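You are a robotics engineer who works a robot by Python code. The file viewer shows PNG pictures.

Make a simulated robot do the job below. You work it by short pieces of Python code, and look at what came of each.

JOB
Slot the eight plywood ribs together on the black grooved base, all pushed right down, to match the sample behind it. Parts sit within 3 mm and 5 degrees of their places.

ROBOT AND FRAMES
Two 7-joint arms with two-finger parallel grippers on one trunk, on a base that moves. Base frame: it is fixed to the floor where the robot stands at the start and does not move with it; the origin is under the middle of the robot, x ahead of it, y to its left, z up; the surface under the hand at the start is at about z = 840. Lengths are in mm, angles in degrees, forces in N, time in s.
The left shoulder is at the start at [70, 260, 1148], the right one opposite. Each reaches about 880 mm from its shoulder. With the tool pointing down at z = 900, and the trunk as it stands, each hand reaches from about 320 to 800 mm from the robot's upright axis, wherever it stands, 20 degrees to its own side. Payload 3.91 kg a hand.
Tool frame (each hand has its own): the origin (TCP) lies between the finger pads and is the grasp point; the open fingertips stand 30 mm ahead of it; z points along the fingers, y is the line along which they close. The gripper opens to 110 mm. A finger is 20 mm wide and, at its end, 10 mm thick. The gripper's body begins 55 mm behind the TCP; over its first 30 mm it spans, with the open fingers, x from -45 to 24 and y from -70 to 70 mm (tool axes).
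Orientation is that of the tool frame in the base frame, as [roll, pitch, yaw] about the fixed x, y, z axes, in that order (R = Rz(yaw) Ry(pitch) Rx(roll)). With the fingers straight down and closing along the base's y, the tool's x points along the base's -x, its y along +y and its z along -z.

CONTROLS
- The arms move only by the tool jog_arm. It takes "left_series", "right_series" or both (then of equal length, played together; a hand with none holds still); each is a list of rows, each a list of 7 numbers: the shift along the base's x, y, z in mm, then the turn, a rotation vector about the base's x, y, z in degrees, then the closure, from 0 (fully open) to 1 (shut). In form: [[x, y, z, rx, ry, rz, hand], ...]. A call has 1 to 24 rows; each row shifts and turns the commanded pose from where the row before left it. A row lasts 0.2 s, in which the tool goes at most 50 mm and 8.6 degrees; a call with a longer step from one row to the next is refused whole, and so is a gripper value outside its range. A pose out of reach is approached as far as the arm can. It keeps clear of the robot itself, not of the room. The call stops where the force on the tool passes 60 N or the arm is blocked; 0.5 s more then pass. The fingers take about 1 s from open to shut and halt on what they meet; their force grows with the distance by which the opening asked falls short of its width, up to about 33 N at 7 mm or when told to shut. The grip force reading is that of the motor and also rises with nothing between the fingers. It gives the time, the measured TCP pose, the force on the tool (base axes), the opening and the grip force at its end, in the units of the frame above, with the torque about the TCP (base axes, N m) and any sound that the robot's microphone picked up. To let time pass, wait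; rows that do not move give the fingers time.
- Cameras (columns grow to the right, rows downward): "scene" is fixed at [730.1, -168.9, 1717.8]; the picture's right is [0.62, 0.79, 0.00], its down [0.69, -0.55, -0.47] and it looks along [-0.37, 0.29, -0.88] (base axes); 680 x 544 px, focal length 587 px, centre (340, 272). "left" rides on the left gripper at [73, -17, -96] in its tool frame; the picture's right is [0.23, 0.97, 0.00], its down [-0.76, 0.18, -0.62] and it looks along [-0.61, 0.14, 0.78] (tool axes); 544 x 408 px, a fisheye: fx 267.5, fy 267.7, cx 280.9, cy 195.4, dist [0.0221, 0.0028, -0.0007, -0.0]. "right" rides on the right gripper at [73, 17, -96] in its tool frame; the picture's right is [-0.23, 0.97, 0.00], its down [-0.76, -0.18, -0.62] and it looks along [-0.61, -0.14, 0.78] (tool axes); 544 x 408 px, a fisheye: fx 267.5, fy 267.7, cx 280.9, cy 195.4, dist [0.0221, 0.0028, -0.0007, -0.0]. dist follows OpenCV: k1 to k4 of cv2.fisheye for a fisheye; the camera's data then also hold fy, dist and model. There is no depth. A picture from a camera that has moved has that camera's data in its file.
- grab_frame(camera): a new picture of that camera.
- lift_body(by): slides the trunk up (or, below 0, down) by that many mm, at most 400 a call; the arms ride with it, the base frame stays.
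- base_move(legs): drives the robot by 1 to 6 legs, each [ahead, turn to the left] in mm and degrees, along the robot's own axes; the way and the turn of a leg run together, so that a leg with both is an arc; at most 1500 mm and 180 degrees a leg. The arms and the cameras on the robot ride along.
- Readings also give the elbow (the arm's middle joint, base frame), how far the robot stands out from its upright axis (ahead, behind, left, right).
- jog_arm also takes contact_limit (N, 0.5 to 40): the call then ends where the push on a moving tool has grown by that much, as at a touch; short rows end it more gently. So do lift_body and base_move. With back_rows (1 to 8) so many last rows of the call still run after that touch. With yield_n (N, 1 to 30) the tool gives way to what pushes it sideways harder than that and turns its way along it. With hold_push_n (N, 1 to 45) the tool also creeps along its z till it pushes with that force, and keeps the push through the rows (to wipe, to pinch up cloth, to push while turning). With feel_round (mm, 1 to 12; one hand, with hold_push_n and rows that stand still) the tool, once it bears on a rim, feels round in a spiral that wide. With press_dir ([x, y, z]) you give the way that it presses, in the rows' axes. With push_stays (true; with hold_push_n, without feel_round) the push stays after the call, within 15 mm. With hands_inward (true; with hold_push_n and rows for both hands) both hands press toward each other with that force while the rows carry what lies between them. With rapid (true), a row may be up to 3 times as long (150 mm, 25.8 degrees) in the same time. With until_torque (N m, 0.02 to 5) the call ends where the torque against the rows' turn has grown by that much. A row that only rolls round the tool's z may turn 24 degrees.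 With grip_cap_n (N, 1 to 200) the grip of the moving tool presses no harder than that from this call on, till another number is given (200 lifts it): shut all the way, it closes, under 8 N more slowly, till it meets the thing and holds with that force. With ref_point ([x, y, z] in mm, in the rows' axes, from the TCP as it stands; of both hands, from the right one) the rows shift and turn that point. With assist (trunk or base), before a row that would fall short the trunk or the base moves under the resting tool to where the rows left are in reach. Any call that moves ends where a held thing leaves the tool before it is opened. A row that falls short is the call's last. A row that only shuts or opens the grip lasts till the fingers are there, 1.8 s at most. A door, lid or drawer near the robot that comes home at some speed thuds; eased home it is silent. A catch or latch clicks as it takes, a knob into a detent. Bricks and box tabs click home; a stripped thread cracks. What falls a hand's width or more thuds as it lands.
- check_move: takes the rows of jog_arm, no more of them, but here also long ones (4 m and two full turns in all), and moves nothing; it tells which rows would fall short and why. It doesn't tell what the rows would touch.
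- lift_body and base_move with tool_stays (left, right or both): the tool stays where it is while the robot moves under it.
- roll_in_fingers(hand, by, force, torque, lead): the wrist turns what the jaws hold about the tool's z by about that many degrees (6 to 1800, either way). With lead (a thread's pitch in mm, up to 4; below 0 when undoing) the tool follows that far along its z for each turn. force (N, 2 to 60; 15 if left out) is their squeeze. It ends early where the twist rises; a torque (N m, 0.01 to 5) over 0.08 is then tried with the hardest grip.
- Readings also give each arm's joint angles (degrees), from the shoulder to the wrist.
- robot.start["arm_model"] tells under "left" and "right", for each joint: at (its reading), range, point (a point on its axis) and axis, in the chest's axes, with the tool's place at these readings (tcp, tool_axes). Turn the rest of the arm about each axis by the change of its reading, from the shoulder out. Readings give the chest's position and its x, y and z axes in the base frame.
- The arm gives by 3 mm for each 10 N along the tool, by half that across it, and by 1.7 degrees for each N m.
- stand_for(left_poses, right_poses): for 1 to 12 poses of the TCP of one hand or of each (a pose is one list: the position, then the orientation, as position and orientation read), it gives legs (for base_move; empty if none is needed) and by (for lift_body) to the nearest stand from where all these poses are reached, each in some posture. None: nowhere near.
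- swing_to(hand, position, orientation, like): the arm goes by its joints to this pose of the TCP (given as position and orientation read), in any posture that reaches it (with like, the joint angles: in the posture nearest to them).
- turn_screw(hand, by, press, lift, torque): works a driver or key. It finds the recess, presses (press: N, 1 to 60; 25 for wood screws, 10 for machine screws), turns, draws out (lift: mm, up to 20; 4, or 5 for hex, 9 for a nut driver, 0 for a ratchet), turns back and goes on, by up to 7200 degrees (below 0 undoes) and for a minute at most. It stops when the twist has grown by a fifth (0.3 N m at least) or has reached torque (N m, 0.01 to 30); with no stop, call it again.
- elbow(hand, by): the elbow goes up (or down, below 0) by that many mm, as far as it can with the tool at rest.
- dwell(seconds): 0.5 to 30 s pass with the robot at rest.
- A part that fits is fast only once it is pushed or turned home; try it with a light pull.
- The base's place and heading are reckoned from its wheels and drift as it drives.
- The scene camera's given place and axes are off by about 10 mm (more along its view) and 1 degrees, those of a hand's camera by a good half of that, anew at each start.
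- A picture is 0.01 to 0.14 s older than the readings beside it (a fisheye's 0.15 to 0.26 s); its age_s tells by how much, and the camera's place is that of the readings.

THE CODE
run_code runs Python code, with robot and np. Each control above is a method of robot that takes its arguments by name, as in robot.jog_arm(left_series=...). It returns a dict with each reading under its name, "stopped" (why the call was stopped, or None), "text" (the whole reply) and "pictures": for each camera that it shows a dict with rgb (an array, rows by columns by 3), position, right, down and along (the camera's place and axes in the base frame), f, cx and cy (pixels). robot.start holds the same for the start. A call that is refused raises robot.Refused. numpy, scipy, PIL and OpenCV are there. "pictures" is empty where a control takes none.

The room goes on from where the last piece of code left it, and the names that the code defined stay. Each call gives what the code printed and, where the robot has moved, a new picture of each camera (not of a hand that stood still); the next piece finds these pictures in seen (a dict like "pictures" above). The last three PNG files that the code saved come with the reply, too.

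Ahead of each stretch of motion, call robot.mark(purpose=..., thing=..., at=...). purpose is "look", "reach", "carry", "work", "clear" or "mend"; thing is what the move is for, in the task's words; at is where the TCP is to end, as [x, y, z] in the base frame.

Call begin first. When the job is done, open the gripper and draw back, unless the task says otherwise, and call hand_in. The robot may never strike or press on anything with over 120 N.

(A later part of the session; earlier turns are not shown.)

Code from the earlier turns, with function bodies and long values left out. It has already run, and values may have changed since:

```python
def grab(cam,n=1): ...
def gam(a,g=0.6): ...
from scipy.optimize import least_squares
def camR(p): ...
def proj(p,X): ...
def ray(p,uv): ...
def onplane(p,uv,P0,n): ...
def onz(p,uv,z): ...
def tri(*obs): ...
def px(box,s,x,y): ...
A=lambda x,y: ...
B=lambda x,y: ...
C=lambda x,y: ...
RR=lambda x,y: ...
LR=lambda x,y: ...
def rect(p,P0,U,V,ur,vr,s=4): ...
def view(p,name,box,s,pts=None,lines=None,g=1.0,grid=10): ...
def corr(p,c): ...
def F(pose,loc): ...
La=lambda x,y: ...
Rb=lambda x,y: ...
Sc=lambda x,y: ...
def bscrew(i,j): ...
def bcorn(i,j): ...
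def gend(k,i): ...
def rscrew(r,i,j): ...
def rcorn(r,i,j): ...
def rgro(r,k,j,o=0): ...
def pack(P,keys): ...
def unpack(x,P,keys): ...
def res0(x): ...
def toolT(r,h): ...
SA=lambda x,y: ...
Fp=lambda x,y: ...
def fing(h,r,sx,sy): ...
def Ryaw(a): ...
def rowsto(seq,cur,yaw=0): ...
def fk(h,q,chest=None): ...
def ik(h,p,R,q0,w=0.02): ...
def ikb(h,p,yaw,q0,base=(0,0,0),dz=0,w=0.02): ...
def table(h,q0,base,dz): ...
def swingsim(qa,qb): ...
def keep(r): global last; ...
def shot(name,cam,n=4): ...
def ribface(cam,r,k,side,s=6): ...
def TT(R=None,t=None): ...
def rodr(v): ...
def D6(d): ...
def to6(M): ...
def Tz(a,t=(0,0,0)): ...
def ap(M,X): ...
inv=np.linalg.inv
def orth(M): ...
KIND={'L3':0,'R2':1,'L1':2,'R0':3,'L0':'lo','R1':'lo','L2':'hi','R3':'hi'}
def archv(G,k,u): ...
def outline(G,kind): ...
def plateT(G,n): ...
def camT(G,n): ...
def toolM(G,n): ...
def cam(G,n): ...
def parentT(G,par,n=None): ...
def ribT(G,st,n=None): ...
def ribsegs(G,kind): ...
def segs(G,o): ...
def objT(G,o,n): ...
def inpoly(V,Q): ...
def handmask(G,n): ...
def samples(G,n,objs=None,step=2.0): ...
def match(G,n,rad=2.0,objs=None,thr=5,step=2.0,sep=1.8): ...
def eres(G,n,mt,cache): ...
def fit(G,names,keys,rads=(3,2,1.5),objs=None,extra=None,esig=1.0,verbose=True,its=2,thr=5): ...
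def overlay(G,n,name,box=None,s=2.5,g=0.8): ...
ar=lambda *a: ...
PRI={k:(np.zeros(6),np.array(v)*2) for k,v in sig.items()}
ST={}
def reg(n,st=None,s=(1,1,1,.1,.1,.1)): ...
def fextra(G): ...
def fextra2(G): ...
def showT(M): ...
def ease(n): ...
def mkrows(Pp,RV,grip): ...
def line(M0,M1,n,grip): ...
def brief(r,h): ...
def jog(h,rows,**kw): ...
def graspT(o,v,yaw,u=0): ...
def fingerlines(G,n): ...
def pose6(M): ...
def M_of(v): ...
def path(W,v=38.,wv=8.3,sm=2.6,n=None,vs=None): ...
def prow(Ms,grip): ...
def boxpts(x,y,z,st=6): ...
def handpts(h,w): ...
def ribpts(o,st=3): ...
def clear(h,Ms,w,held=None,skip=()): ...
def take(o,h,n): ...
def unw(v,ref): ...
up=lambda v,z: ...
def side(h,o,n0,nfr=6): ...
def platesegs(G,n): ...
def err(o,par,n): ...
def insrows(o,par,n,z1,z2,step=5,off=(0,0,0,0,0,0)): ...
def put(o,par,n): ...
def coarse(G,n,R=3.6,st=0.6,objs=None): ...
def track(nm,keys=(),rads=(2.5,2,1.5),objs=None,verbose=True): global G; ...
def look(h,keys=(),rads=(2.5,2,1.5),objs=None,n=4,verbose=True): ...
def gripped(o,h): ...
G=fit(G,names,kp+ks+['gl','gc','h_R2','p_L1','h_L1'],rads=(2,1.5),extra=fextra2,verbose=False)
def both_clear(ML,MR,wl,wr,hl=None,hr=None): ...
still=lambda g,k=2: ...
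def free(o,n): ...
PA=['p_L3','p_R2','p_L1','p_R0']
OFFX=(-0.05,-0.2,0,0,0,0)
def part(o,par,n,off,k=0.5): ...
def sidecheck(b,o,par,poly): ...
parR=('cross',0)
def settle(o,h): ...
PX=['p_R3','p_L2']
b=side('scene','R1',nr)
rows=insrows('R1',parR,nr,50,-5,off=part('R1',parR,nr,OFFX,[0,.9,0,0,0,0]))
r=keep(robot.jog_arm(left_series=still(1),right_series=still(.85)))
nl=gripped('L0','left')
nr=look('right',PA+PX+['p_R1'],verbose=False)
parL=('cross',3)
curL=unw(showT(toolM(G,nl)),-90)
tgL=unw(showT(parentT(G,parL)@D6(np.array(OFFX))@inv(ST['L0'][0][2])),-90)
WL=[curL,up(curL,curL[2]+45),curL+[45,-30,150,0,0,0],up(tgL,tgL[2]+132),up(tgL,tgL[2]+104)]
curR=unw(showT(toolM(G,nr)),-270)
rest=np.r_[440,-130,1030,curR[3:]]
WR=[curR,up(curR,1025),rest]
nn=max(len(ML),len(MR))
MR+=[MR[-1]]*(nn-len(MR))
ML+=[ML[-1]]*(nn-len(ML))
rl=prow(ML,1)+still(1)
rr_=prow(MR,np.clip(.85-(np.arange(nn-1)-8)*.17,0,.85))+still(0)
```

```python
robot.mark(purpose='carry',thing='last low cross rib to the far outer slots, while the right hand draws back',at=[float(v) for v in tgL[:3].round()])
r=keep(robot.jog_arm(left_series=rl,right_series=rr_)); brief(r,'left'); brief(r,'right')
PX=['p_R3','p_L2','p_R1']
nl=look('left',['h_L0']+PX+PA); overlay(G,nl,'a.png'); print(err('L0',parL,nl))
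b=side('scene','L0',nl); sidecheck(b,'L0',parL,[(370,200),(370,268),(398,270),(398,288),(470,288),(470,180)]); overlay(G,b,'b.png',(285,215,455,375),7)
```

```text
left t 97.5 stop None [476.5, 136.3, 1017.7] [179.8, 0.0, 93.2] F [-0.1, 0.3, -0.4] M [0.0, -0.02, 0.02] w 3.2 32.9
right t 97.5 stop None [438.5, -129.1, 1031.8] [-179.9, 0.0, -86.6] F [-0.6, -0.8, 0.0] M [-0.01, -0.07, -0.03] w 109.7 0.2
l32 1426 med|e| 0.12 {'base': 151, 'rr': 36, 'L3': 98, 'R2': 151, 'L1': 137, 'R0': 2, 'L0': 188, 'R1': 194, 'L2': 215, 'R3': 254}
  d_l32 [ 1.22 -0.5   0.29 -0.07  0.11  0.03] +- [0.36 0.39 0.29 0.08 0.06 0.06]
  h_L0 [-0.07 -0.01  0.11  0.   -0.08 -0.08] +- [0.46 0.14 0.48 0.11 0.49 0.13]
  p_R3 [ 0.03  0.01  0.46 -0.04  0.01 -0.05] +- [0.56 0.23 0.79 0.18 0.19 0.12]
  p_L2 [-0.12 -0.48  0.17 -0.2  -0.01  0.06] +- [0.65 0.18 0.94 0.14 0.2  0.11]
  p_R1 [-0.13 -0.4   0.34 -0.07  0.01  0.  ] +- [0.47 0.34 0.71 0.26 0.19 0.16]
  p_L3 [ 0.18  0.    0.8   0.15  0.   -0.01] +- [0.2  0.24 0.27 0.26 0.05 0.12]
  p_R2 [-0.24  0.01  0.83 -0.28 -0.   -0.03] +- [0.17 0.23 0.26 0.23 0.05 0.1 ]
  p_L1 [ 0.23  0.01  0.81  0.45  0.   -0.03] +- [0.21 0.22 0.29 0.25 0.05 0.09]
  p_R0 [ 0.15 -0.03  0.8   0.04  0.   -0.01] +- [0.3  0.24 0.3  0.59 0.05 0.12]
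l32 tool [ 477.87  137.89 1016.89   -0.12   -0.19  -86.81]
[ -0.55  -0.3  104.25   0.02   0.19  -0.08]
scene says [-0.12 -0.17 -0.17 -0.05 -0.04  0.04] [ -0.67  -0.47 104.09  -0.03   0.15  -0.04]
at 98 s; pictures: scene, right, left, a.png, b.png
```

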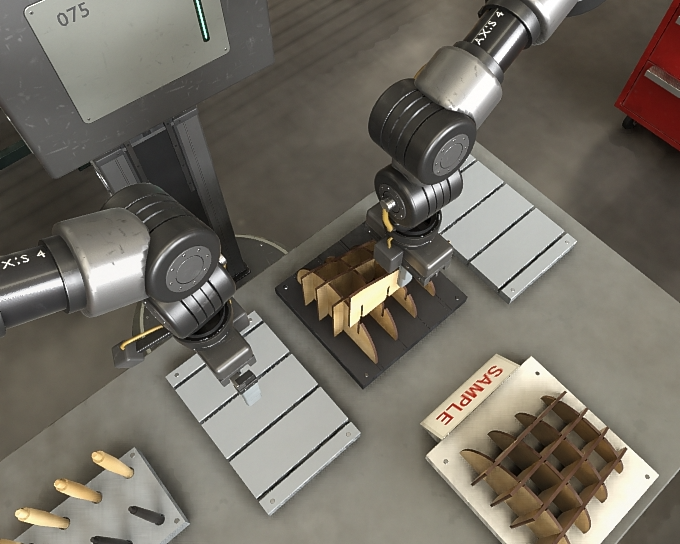

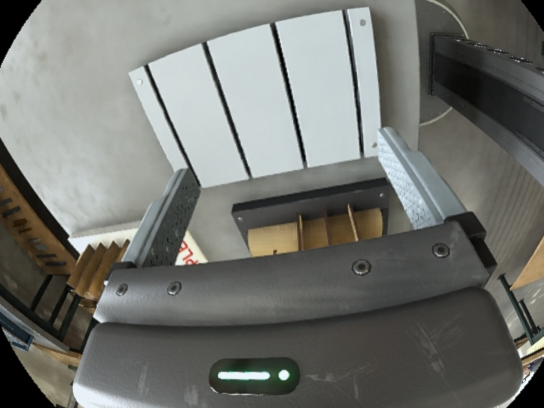

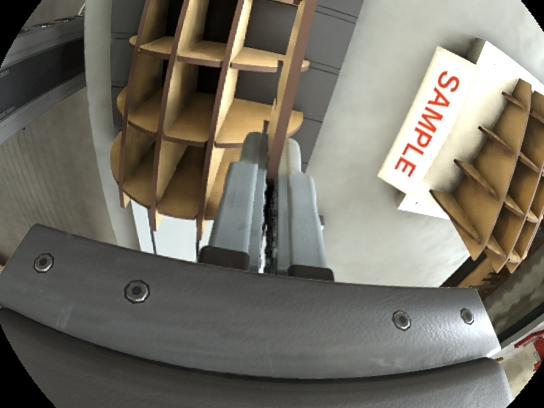

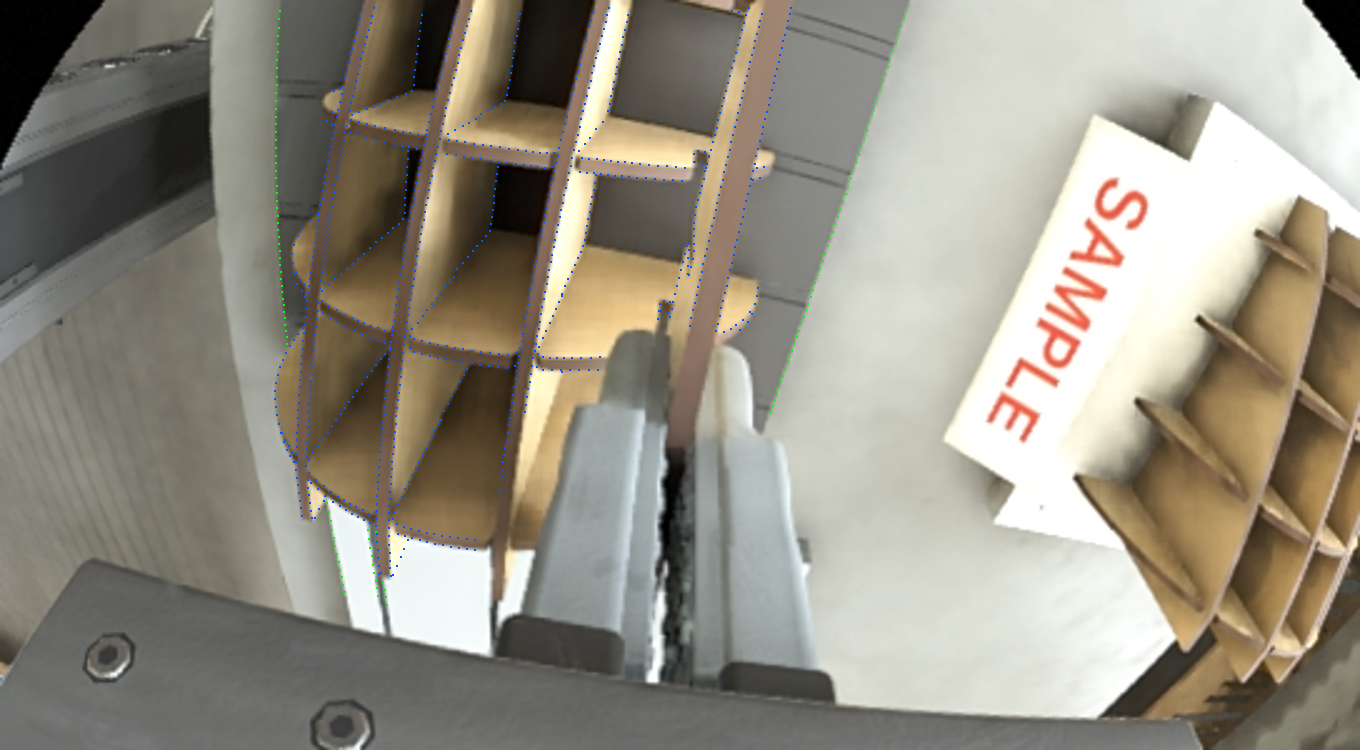

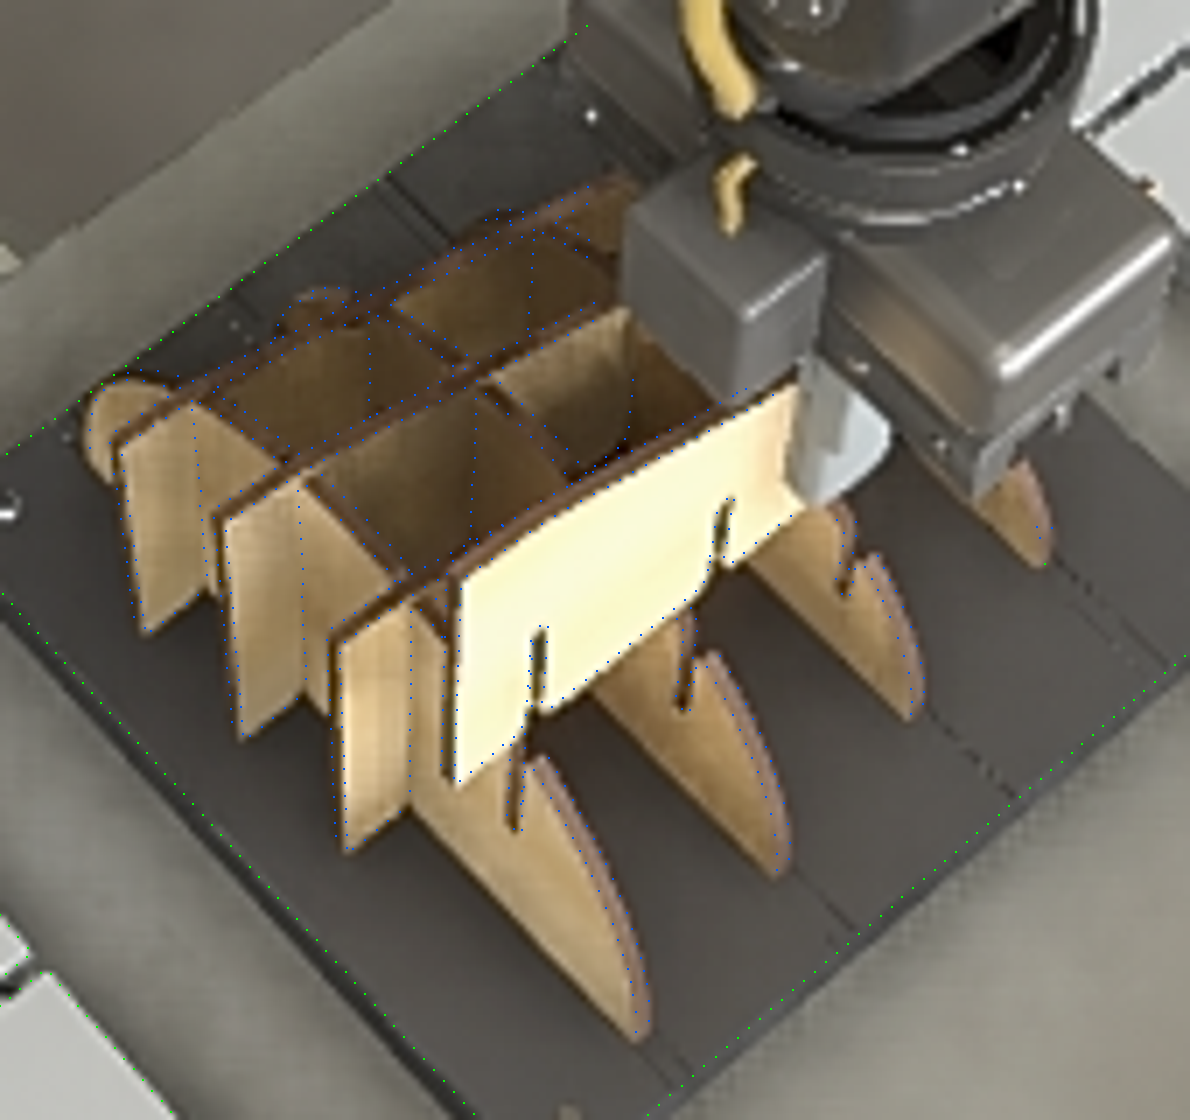

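```python
robot.mark(purpose='work',thing='push the last cross rib right down',at=[478,138,913])
r=jog('left',[[0,0,-109.2/22,0,0,0,1]]*22,contact_limit=12)
nl=look('left',['h_L0']+PX+PA,verbose=False); overlay(G,nl,'a.png'); print(err('L0',parL,nl))
```

```text
left t 102.7 stop stopped in row 22 (left hand): the force on the tool changed by as much as was asked; the commanded pose now lies on the row's line, as far along as the tool got [476.1, 136.2, 914.7] [179.7, 0.0, 93.2] F [0.4, 0.2, 1.2] M [0.1, -0.04, -0.02] w 3.2 33.3
l33 tool [477.16 138.08 913.06  -0.15  -0.13 -86.79]
[-0.31  0.44  0.5   0.16  0.13 -0.06]
at 103 s; pictures: scene, left, a.png
```

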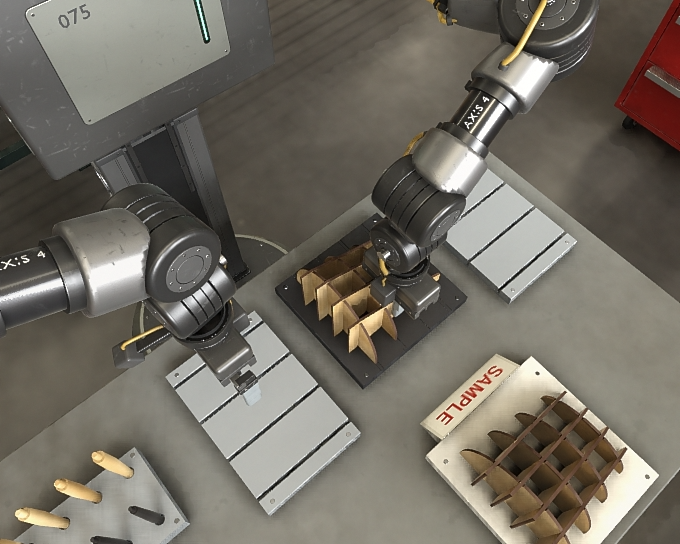

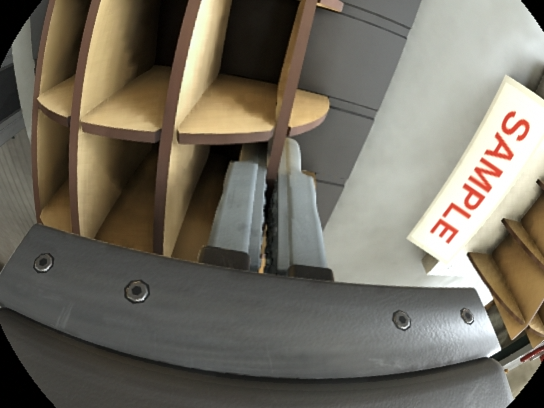

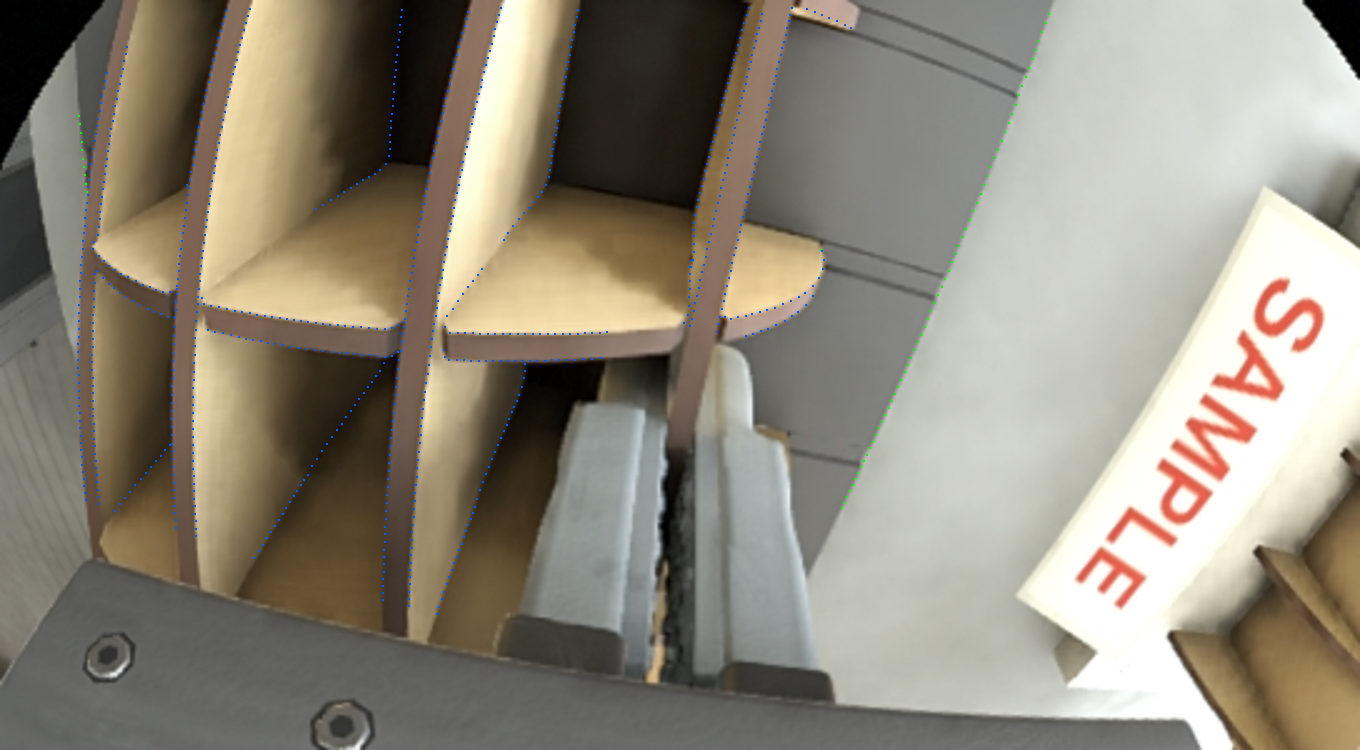

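```python
put('L0',parL,nl); PRI['p_L0']=(ar(0,0,.3,0,0,0),[1,.6,1,.6,.2,.3])
curL=unw(showT(toolM(G,nl)),-90); rest=np.r_[450,310,1070,curL[3:]]
ML=path([curL,up(curL,1025),rest],vs=[30,34]); clear('left',ML,17); nn=len(ML)-1
robot.mark(purpose='clear',thing='let go of the last rib and draw back',at=[450,310,1070])
jog('left',[[0,0,0,0,0,0,.85]])
assert last['left_grip_width']>12
jog('left',prow(ML,np.clip(.85-(np.arange(nn)-5)*.2,0,.85))+still(0))
ALL=PA+PX+['p_L0']
nl=look('left'); ns=look('scene',n=8)
old={k:PRI[k] for k in ALL}
for k in ALL: PRI[k]=(np.zeros(6),[3,1,3,1,1,1])
G2=fit(G,[nl,ns],['d_'+nl]+ALL,rads=(2.5,2,1.5),esig=.6)
overlay(G2,ns,'a.png',(270,205,475,395),6)
# the same model, laid on the sample
c=cam(G,ns); scr=[((-100,-100),SA(179,606)),((-100,100),SA(637,166)),((100,100),SA(1187,684))]
o=least_squares(lambda x:np.concatenate([proj(c,F(x,[*p,0]))-uv for p,uv in scr]),[775,155,856,3]); print('sample plate',o.x,o.fun)
G3=dict(G2); G3['base']=o.x
G3=fit(G3,[ns],['base'],rads=(3,2,1.5),objs=list(KIND))
overlay(G3,ns,'b.png',(440,370,645,544),6)
```

```text
12 rows L0:6 L0:6 L0:6 R2:14 R2:29 L2:51 L2:72 L2:90 L2:109 L2:128 R0:145 R0:155
left t 103.2 stop None [476.0, 136.1, 914.5] [179.7, 0.0, 93.2] F [-0.4, -0.8, -0.4] M [0.01, -0.03, 0.0] w 17.1 0.1
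left t 106.1 stop None [449.2, 310.2, 1070.9] [179.9, 0.0, 93.1] F [-0.5, 0.3, -0.2] M [0.03, 0.03, 0.01] w 109.8 0.1
l34 1350 med|e| 0.21 {'base': 184, 'lr': 482, 'L3': 36, 'R2': 70, 'L1': 73, 'R0': 88, 'L0': 103, 'R1': 123, 'L2': 66, 'R3': 125}
  d_l34 [ 0.48  1.24  0.65  0.02  0.14 -0.15] +- [0.36 0.35 0.21 0.06 0.06 0.03]
l34 tool [ 450.45  310.   1070.23   -0.02   -0.09  -86.64]
l34 1325 med|e| 0.14 {'base': 187, 'lr': 481, 'L3': 37, 'R2': 67, 'L1': 68, 'R0': 84, 'L0': 95, 'R1': 118, 'L2': 62, 'R3': 126}
s18 2107 med|e| 0.16 {'base': 195, 'rr': 636, 'lr': 519, 'L3': 105, 'R2': 73, 'L1': 60, 'R0': 50, 'L0': 148, 'R1': 83, 'L2': 128, 'R3': 110}
  d_l34 [-0.21  1.09  0.08 -0.07  0.2  -0.07] +- [0.33 0.29 0.17 0.05 0.05 0.03]
  p_L3 [-0.44 -0.55  1.2   0.74  0.02  0.09] +- [0.24 0.4  0.57 0.25 0.35 0.15]
  p_R2 [ 0.49  0.42  0.98 -0.81  0.09  0.02] +- [0.22 0.5  0.24 0.36 0.28 0.23]
  p_L1 [-0.7  -0.33  0.86  0.89 -0.12  0.14] +- [0.23 0.52 0.21 0.47 0.36 0.22]
  p_R0 [-0.54 -0.56  0.78  0.69  0.27  0.16] +- [0.21 0.42 0.21 0.53 0.42 0.2 ]
  p_R3 [-0.5   0.24  0.43 -0.24 -0.03  0.15] +- [0.43 0.23 0.52 0.18 0.3  0.13]
  p_L2 [-0.73  0.1   0.49 -0.47  0.03  0.2 ] +- [0.49 0.28 0.59 0.18 0.31 0.14]
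  p_R1 [-0.22 -0.06  0.84 -0.71 -0.16  0.2 ] +- [0.54 0.26 0.6  0.25 0.38 0.17]
  p_L0 [-0.56  0.5   0.86 -0.19 -0.15  0.14] +- [0.46 0.19 0.46 0.17 0.27 0.1 ]
sample plate [792.79 153.35 857.57   2.96] [-0.1   0.06  0.16  0.02 -0.06 -0.08]
s18 849 med|e| 0.18 {'L3': 114, 'R2': 111, 'L1': 84, 'R0': 77, 'L0': 120, 'R1': 69, 'L2': 140, 'R3': 134}
  base [793.81 155.96 853.22   3.05] +- [0.12 0.43 1.05 0.06]
at 106 s; pictures: scene, left, a.png, b.png
```

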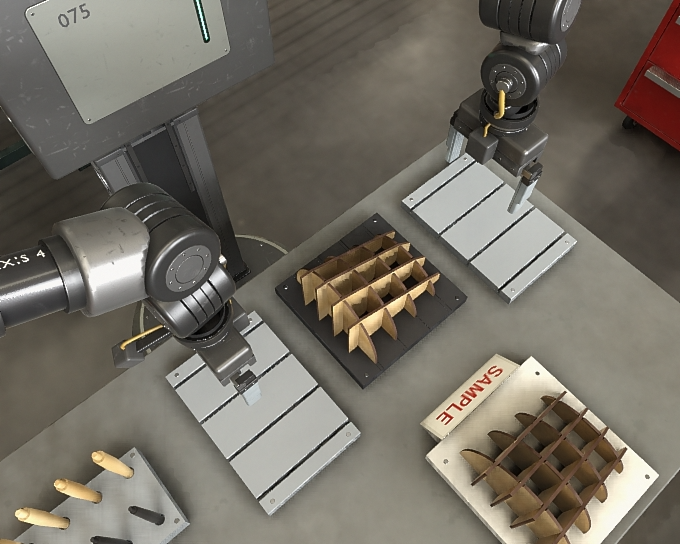

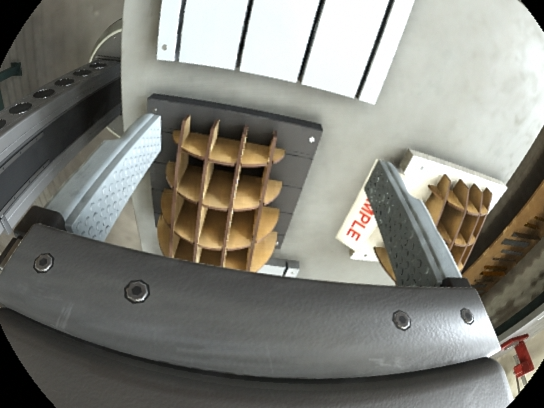

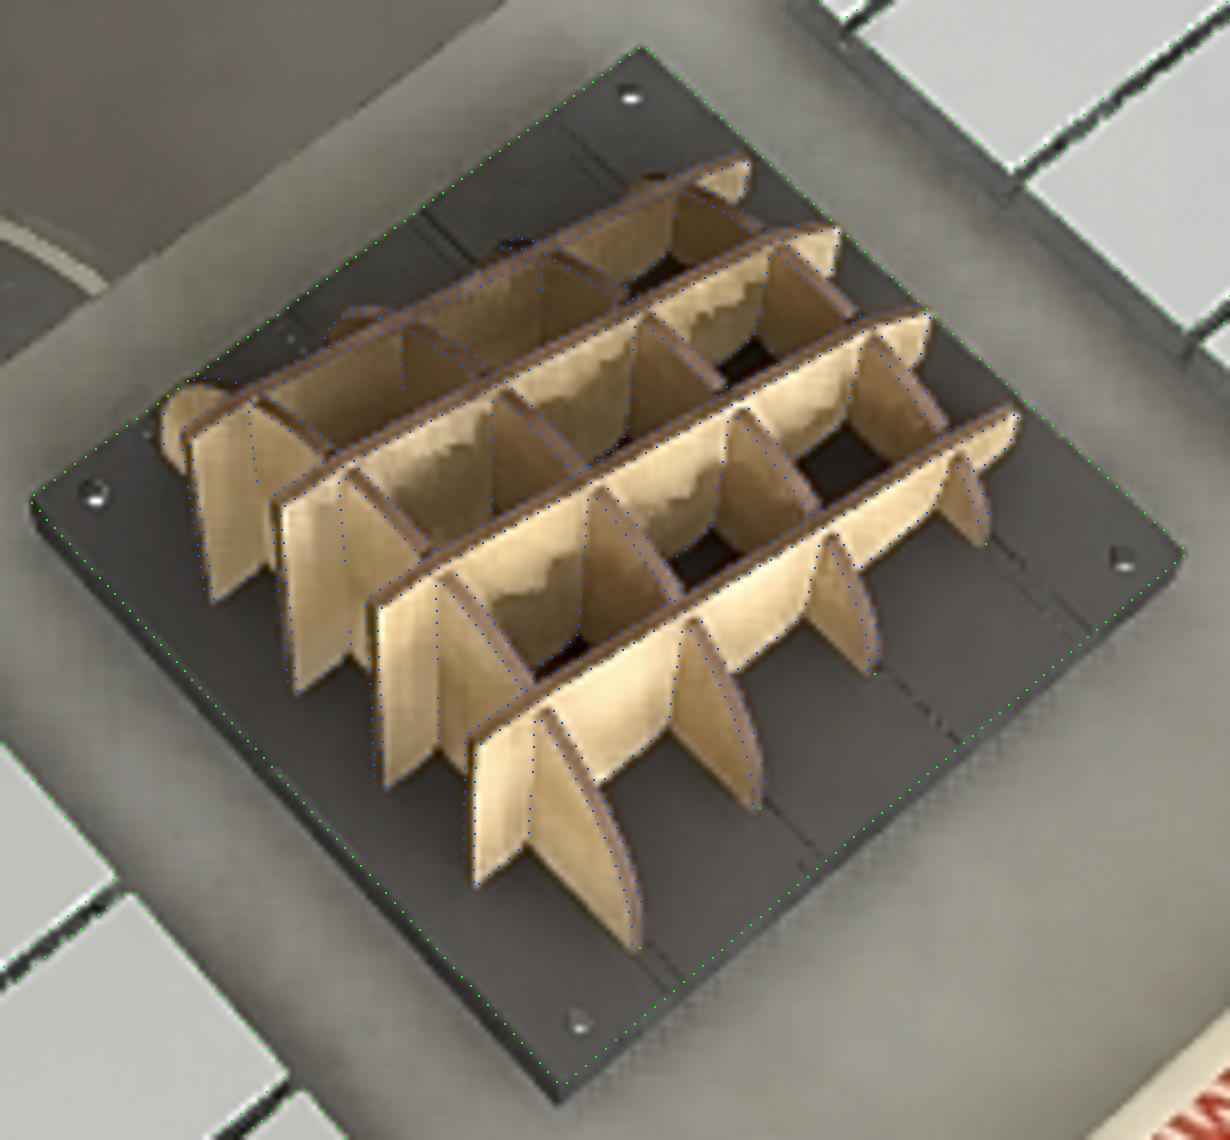

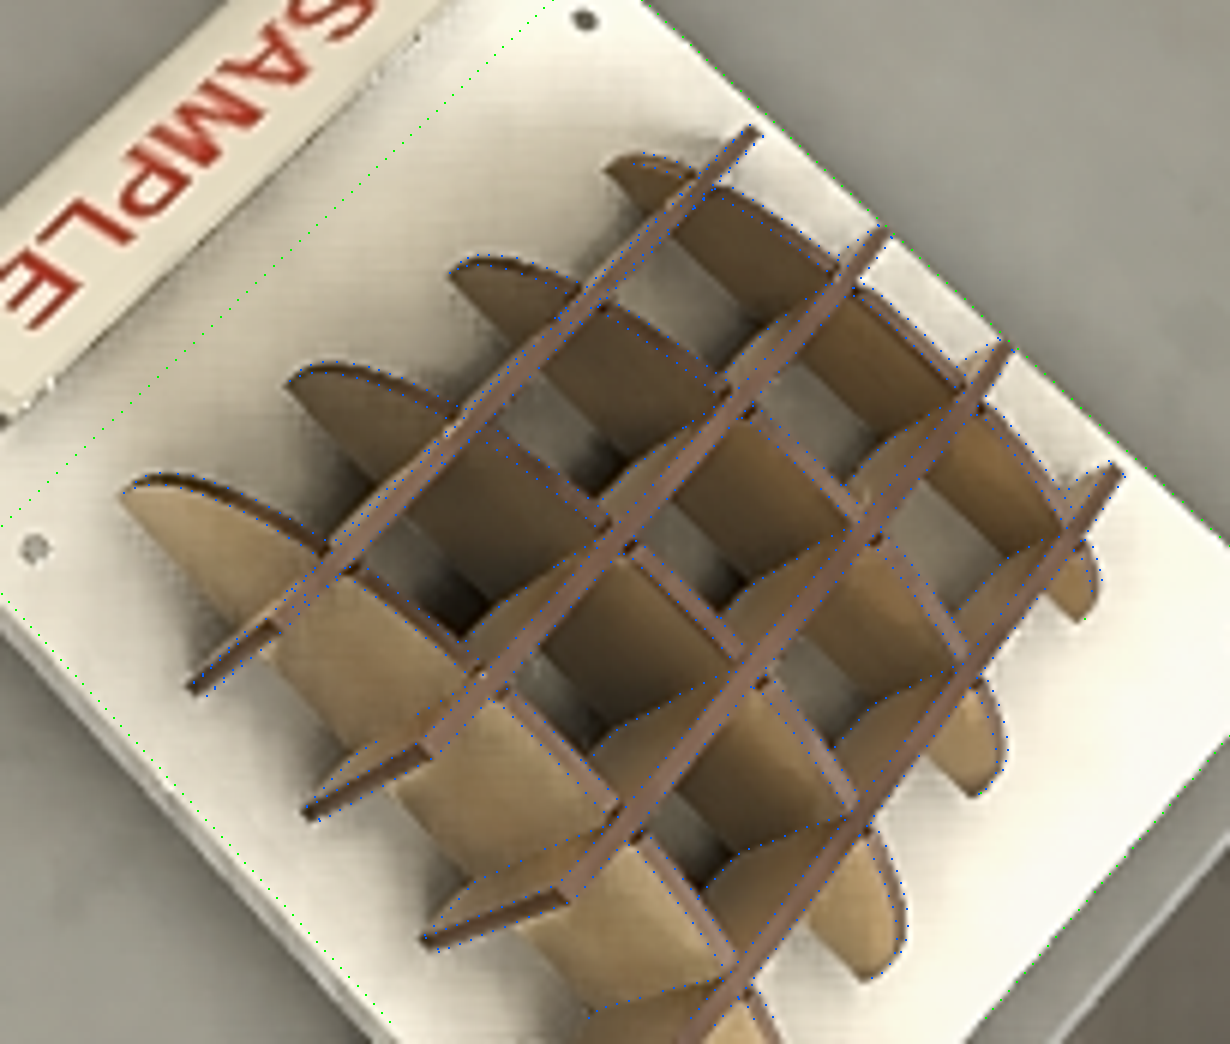

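Request:
hand_in()

```text
Handed in.
```

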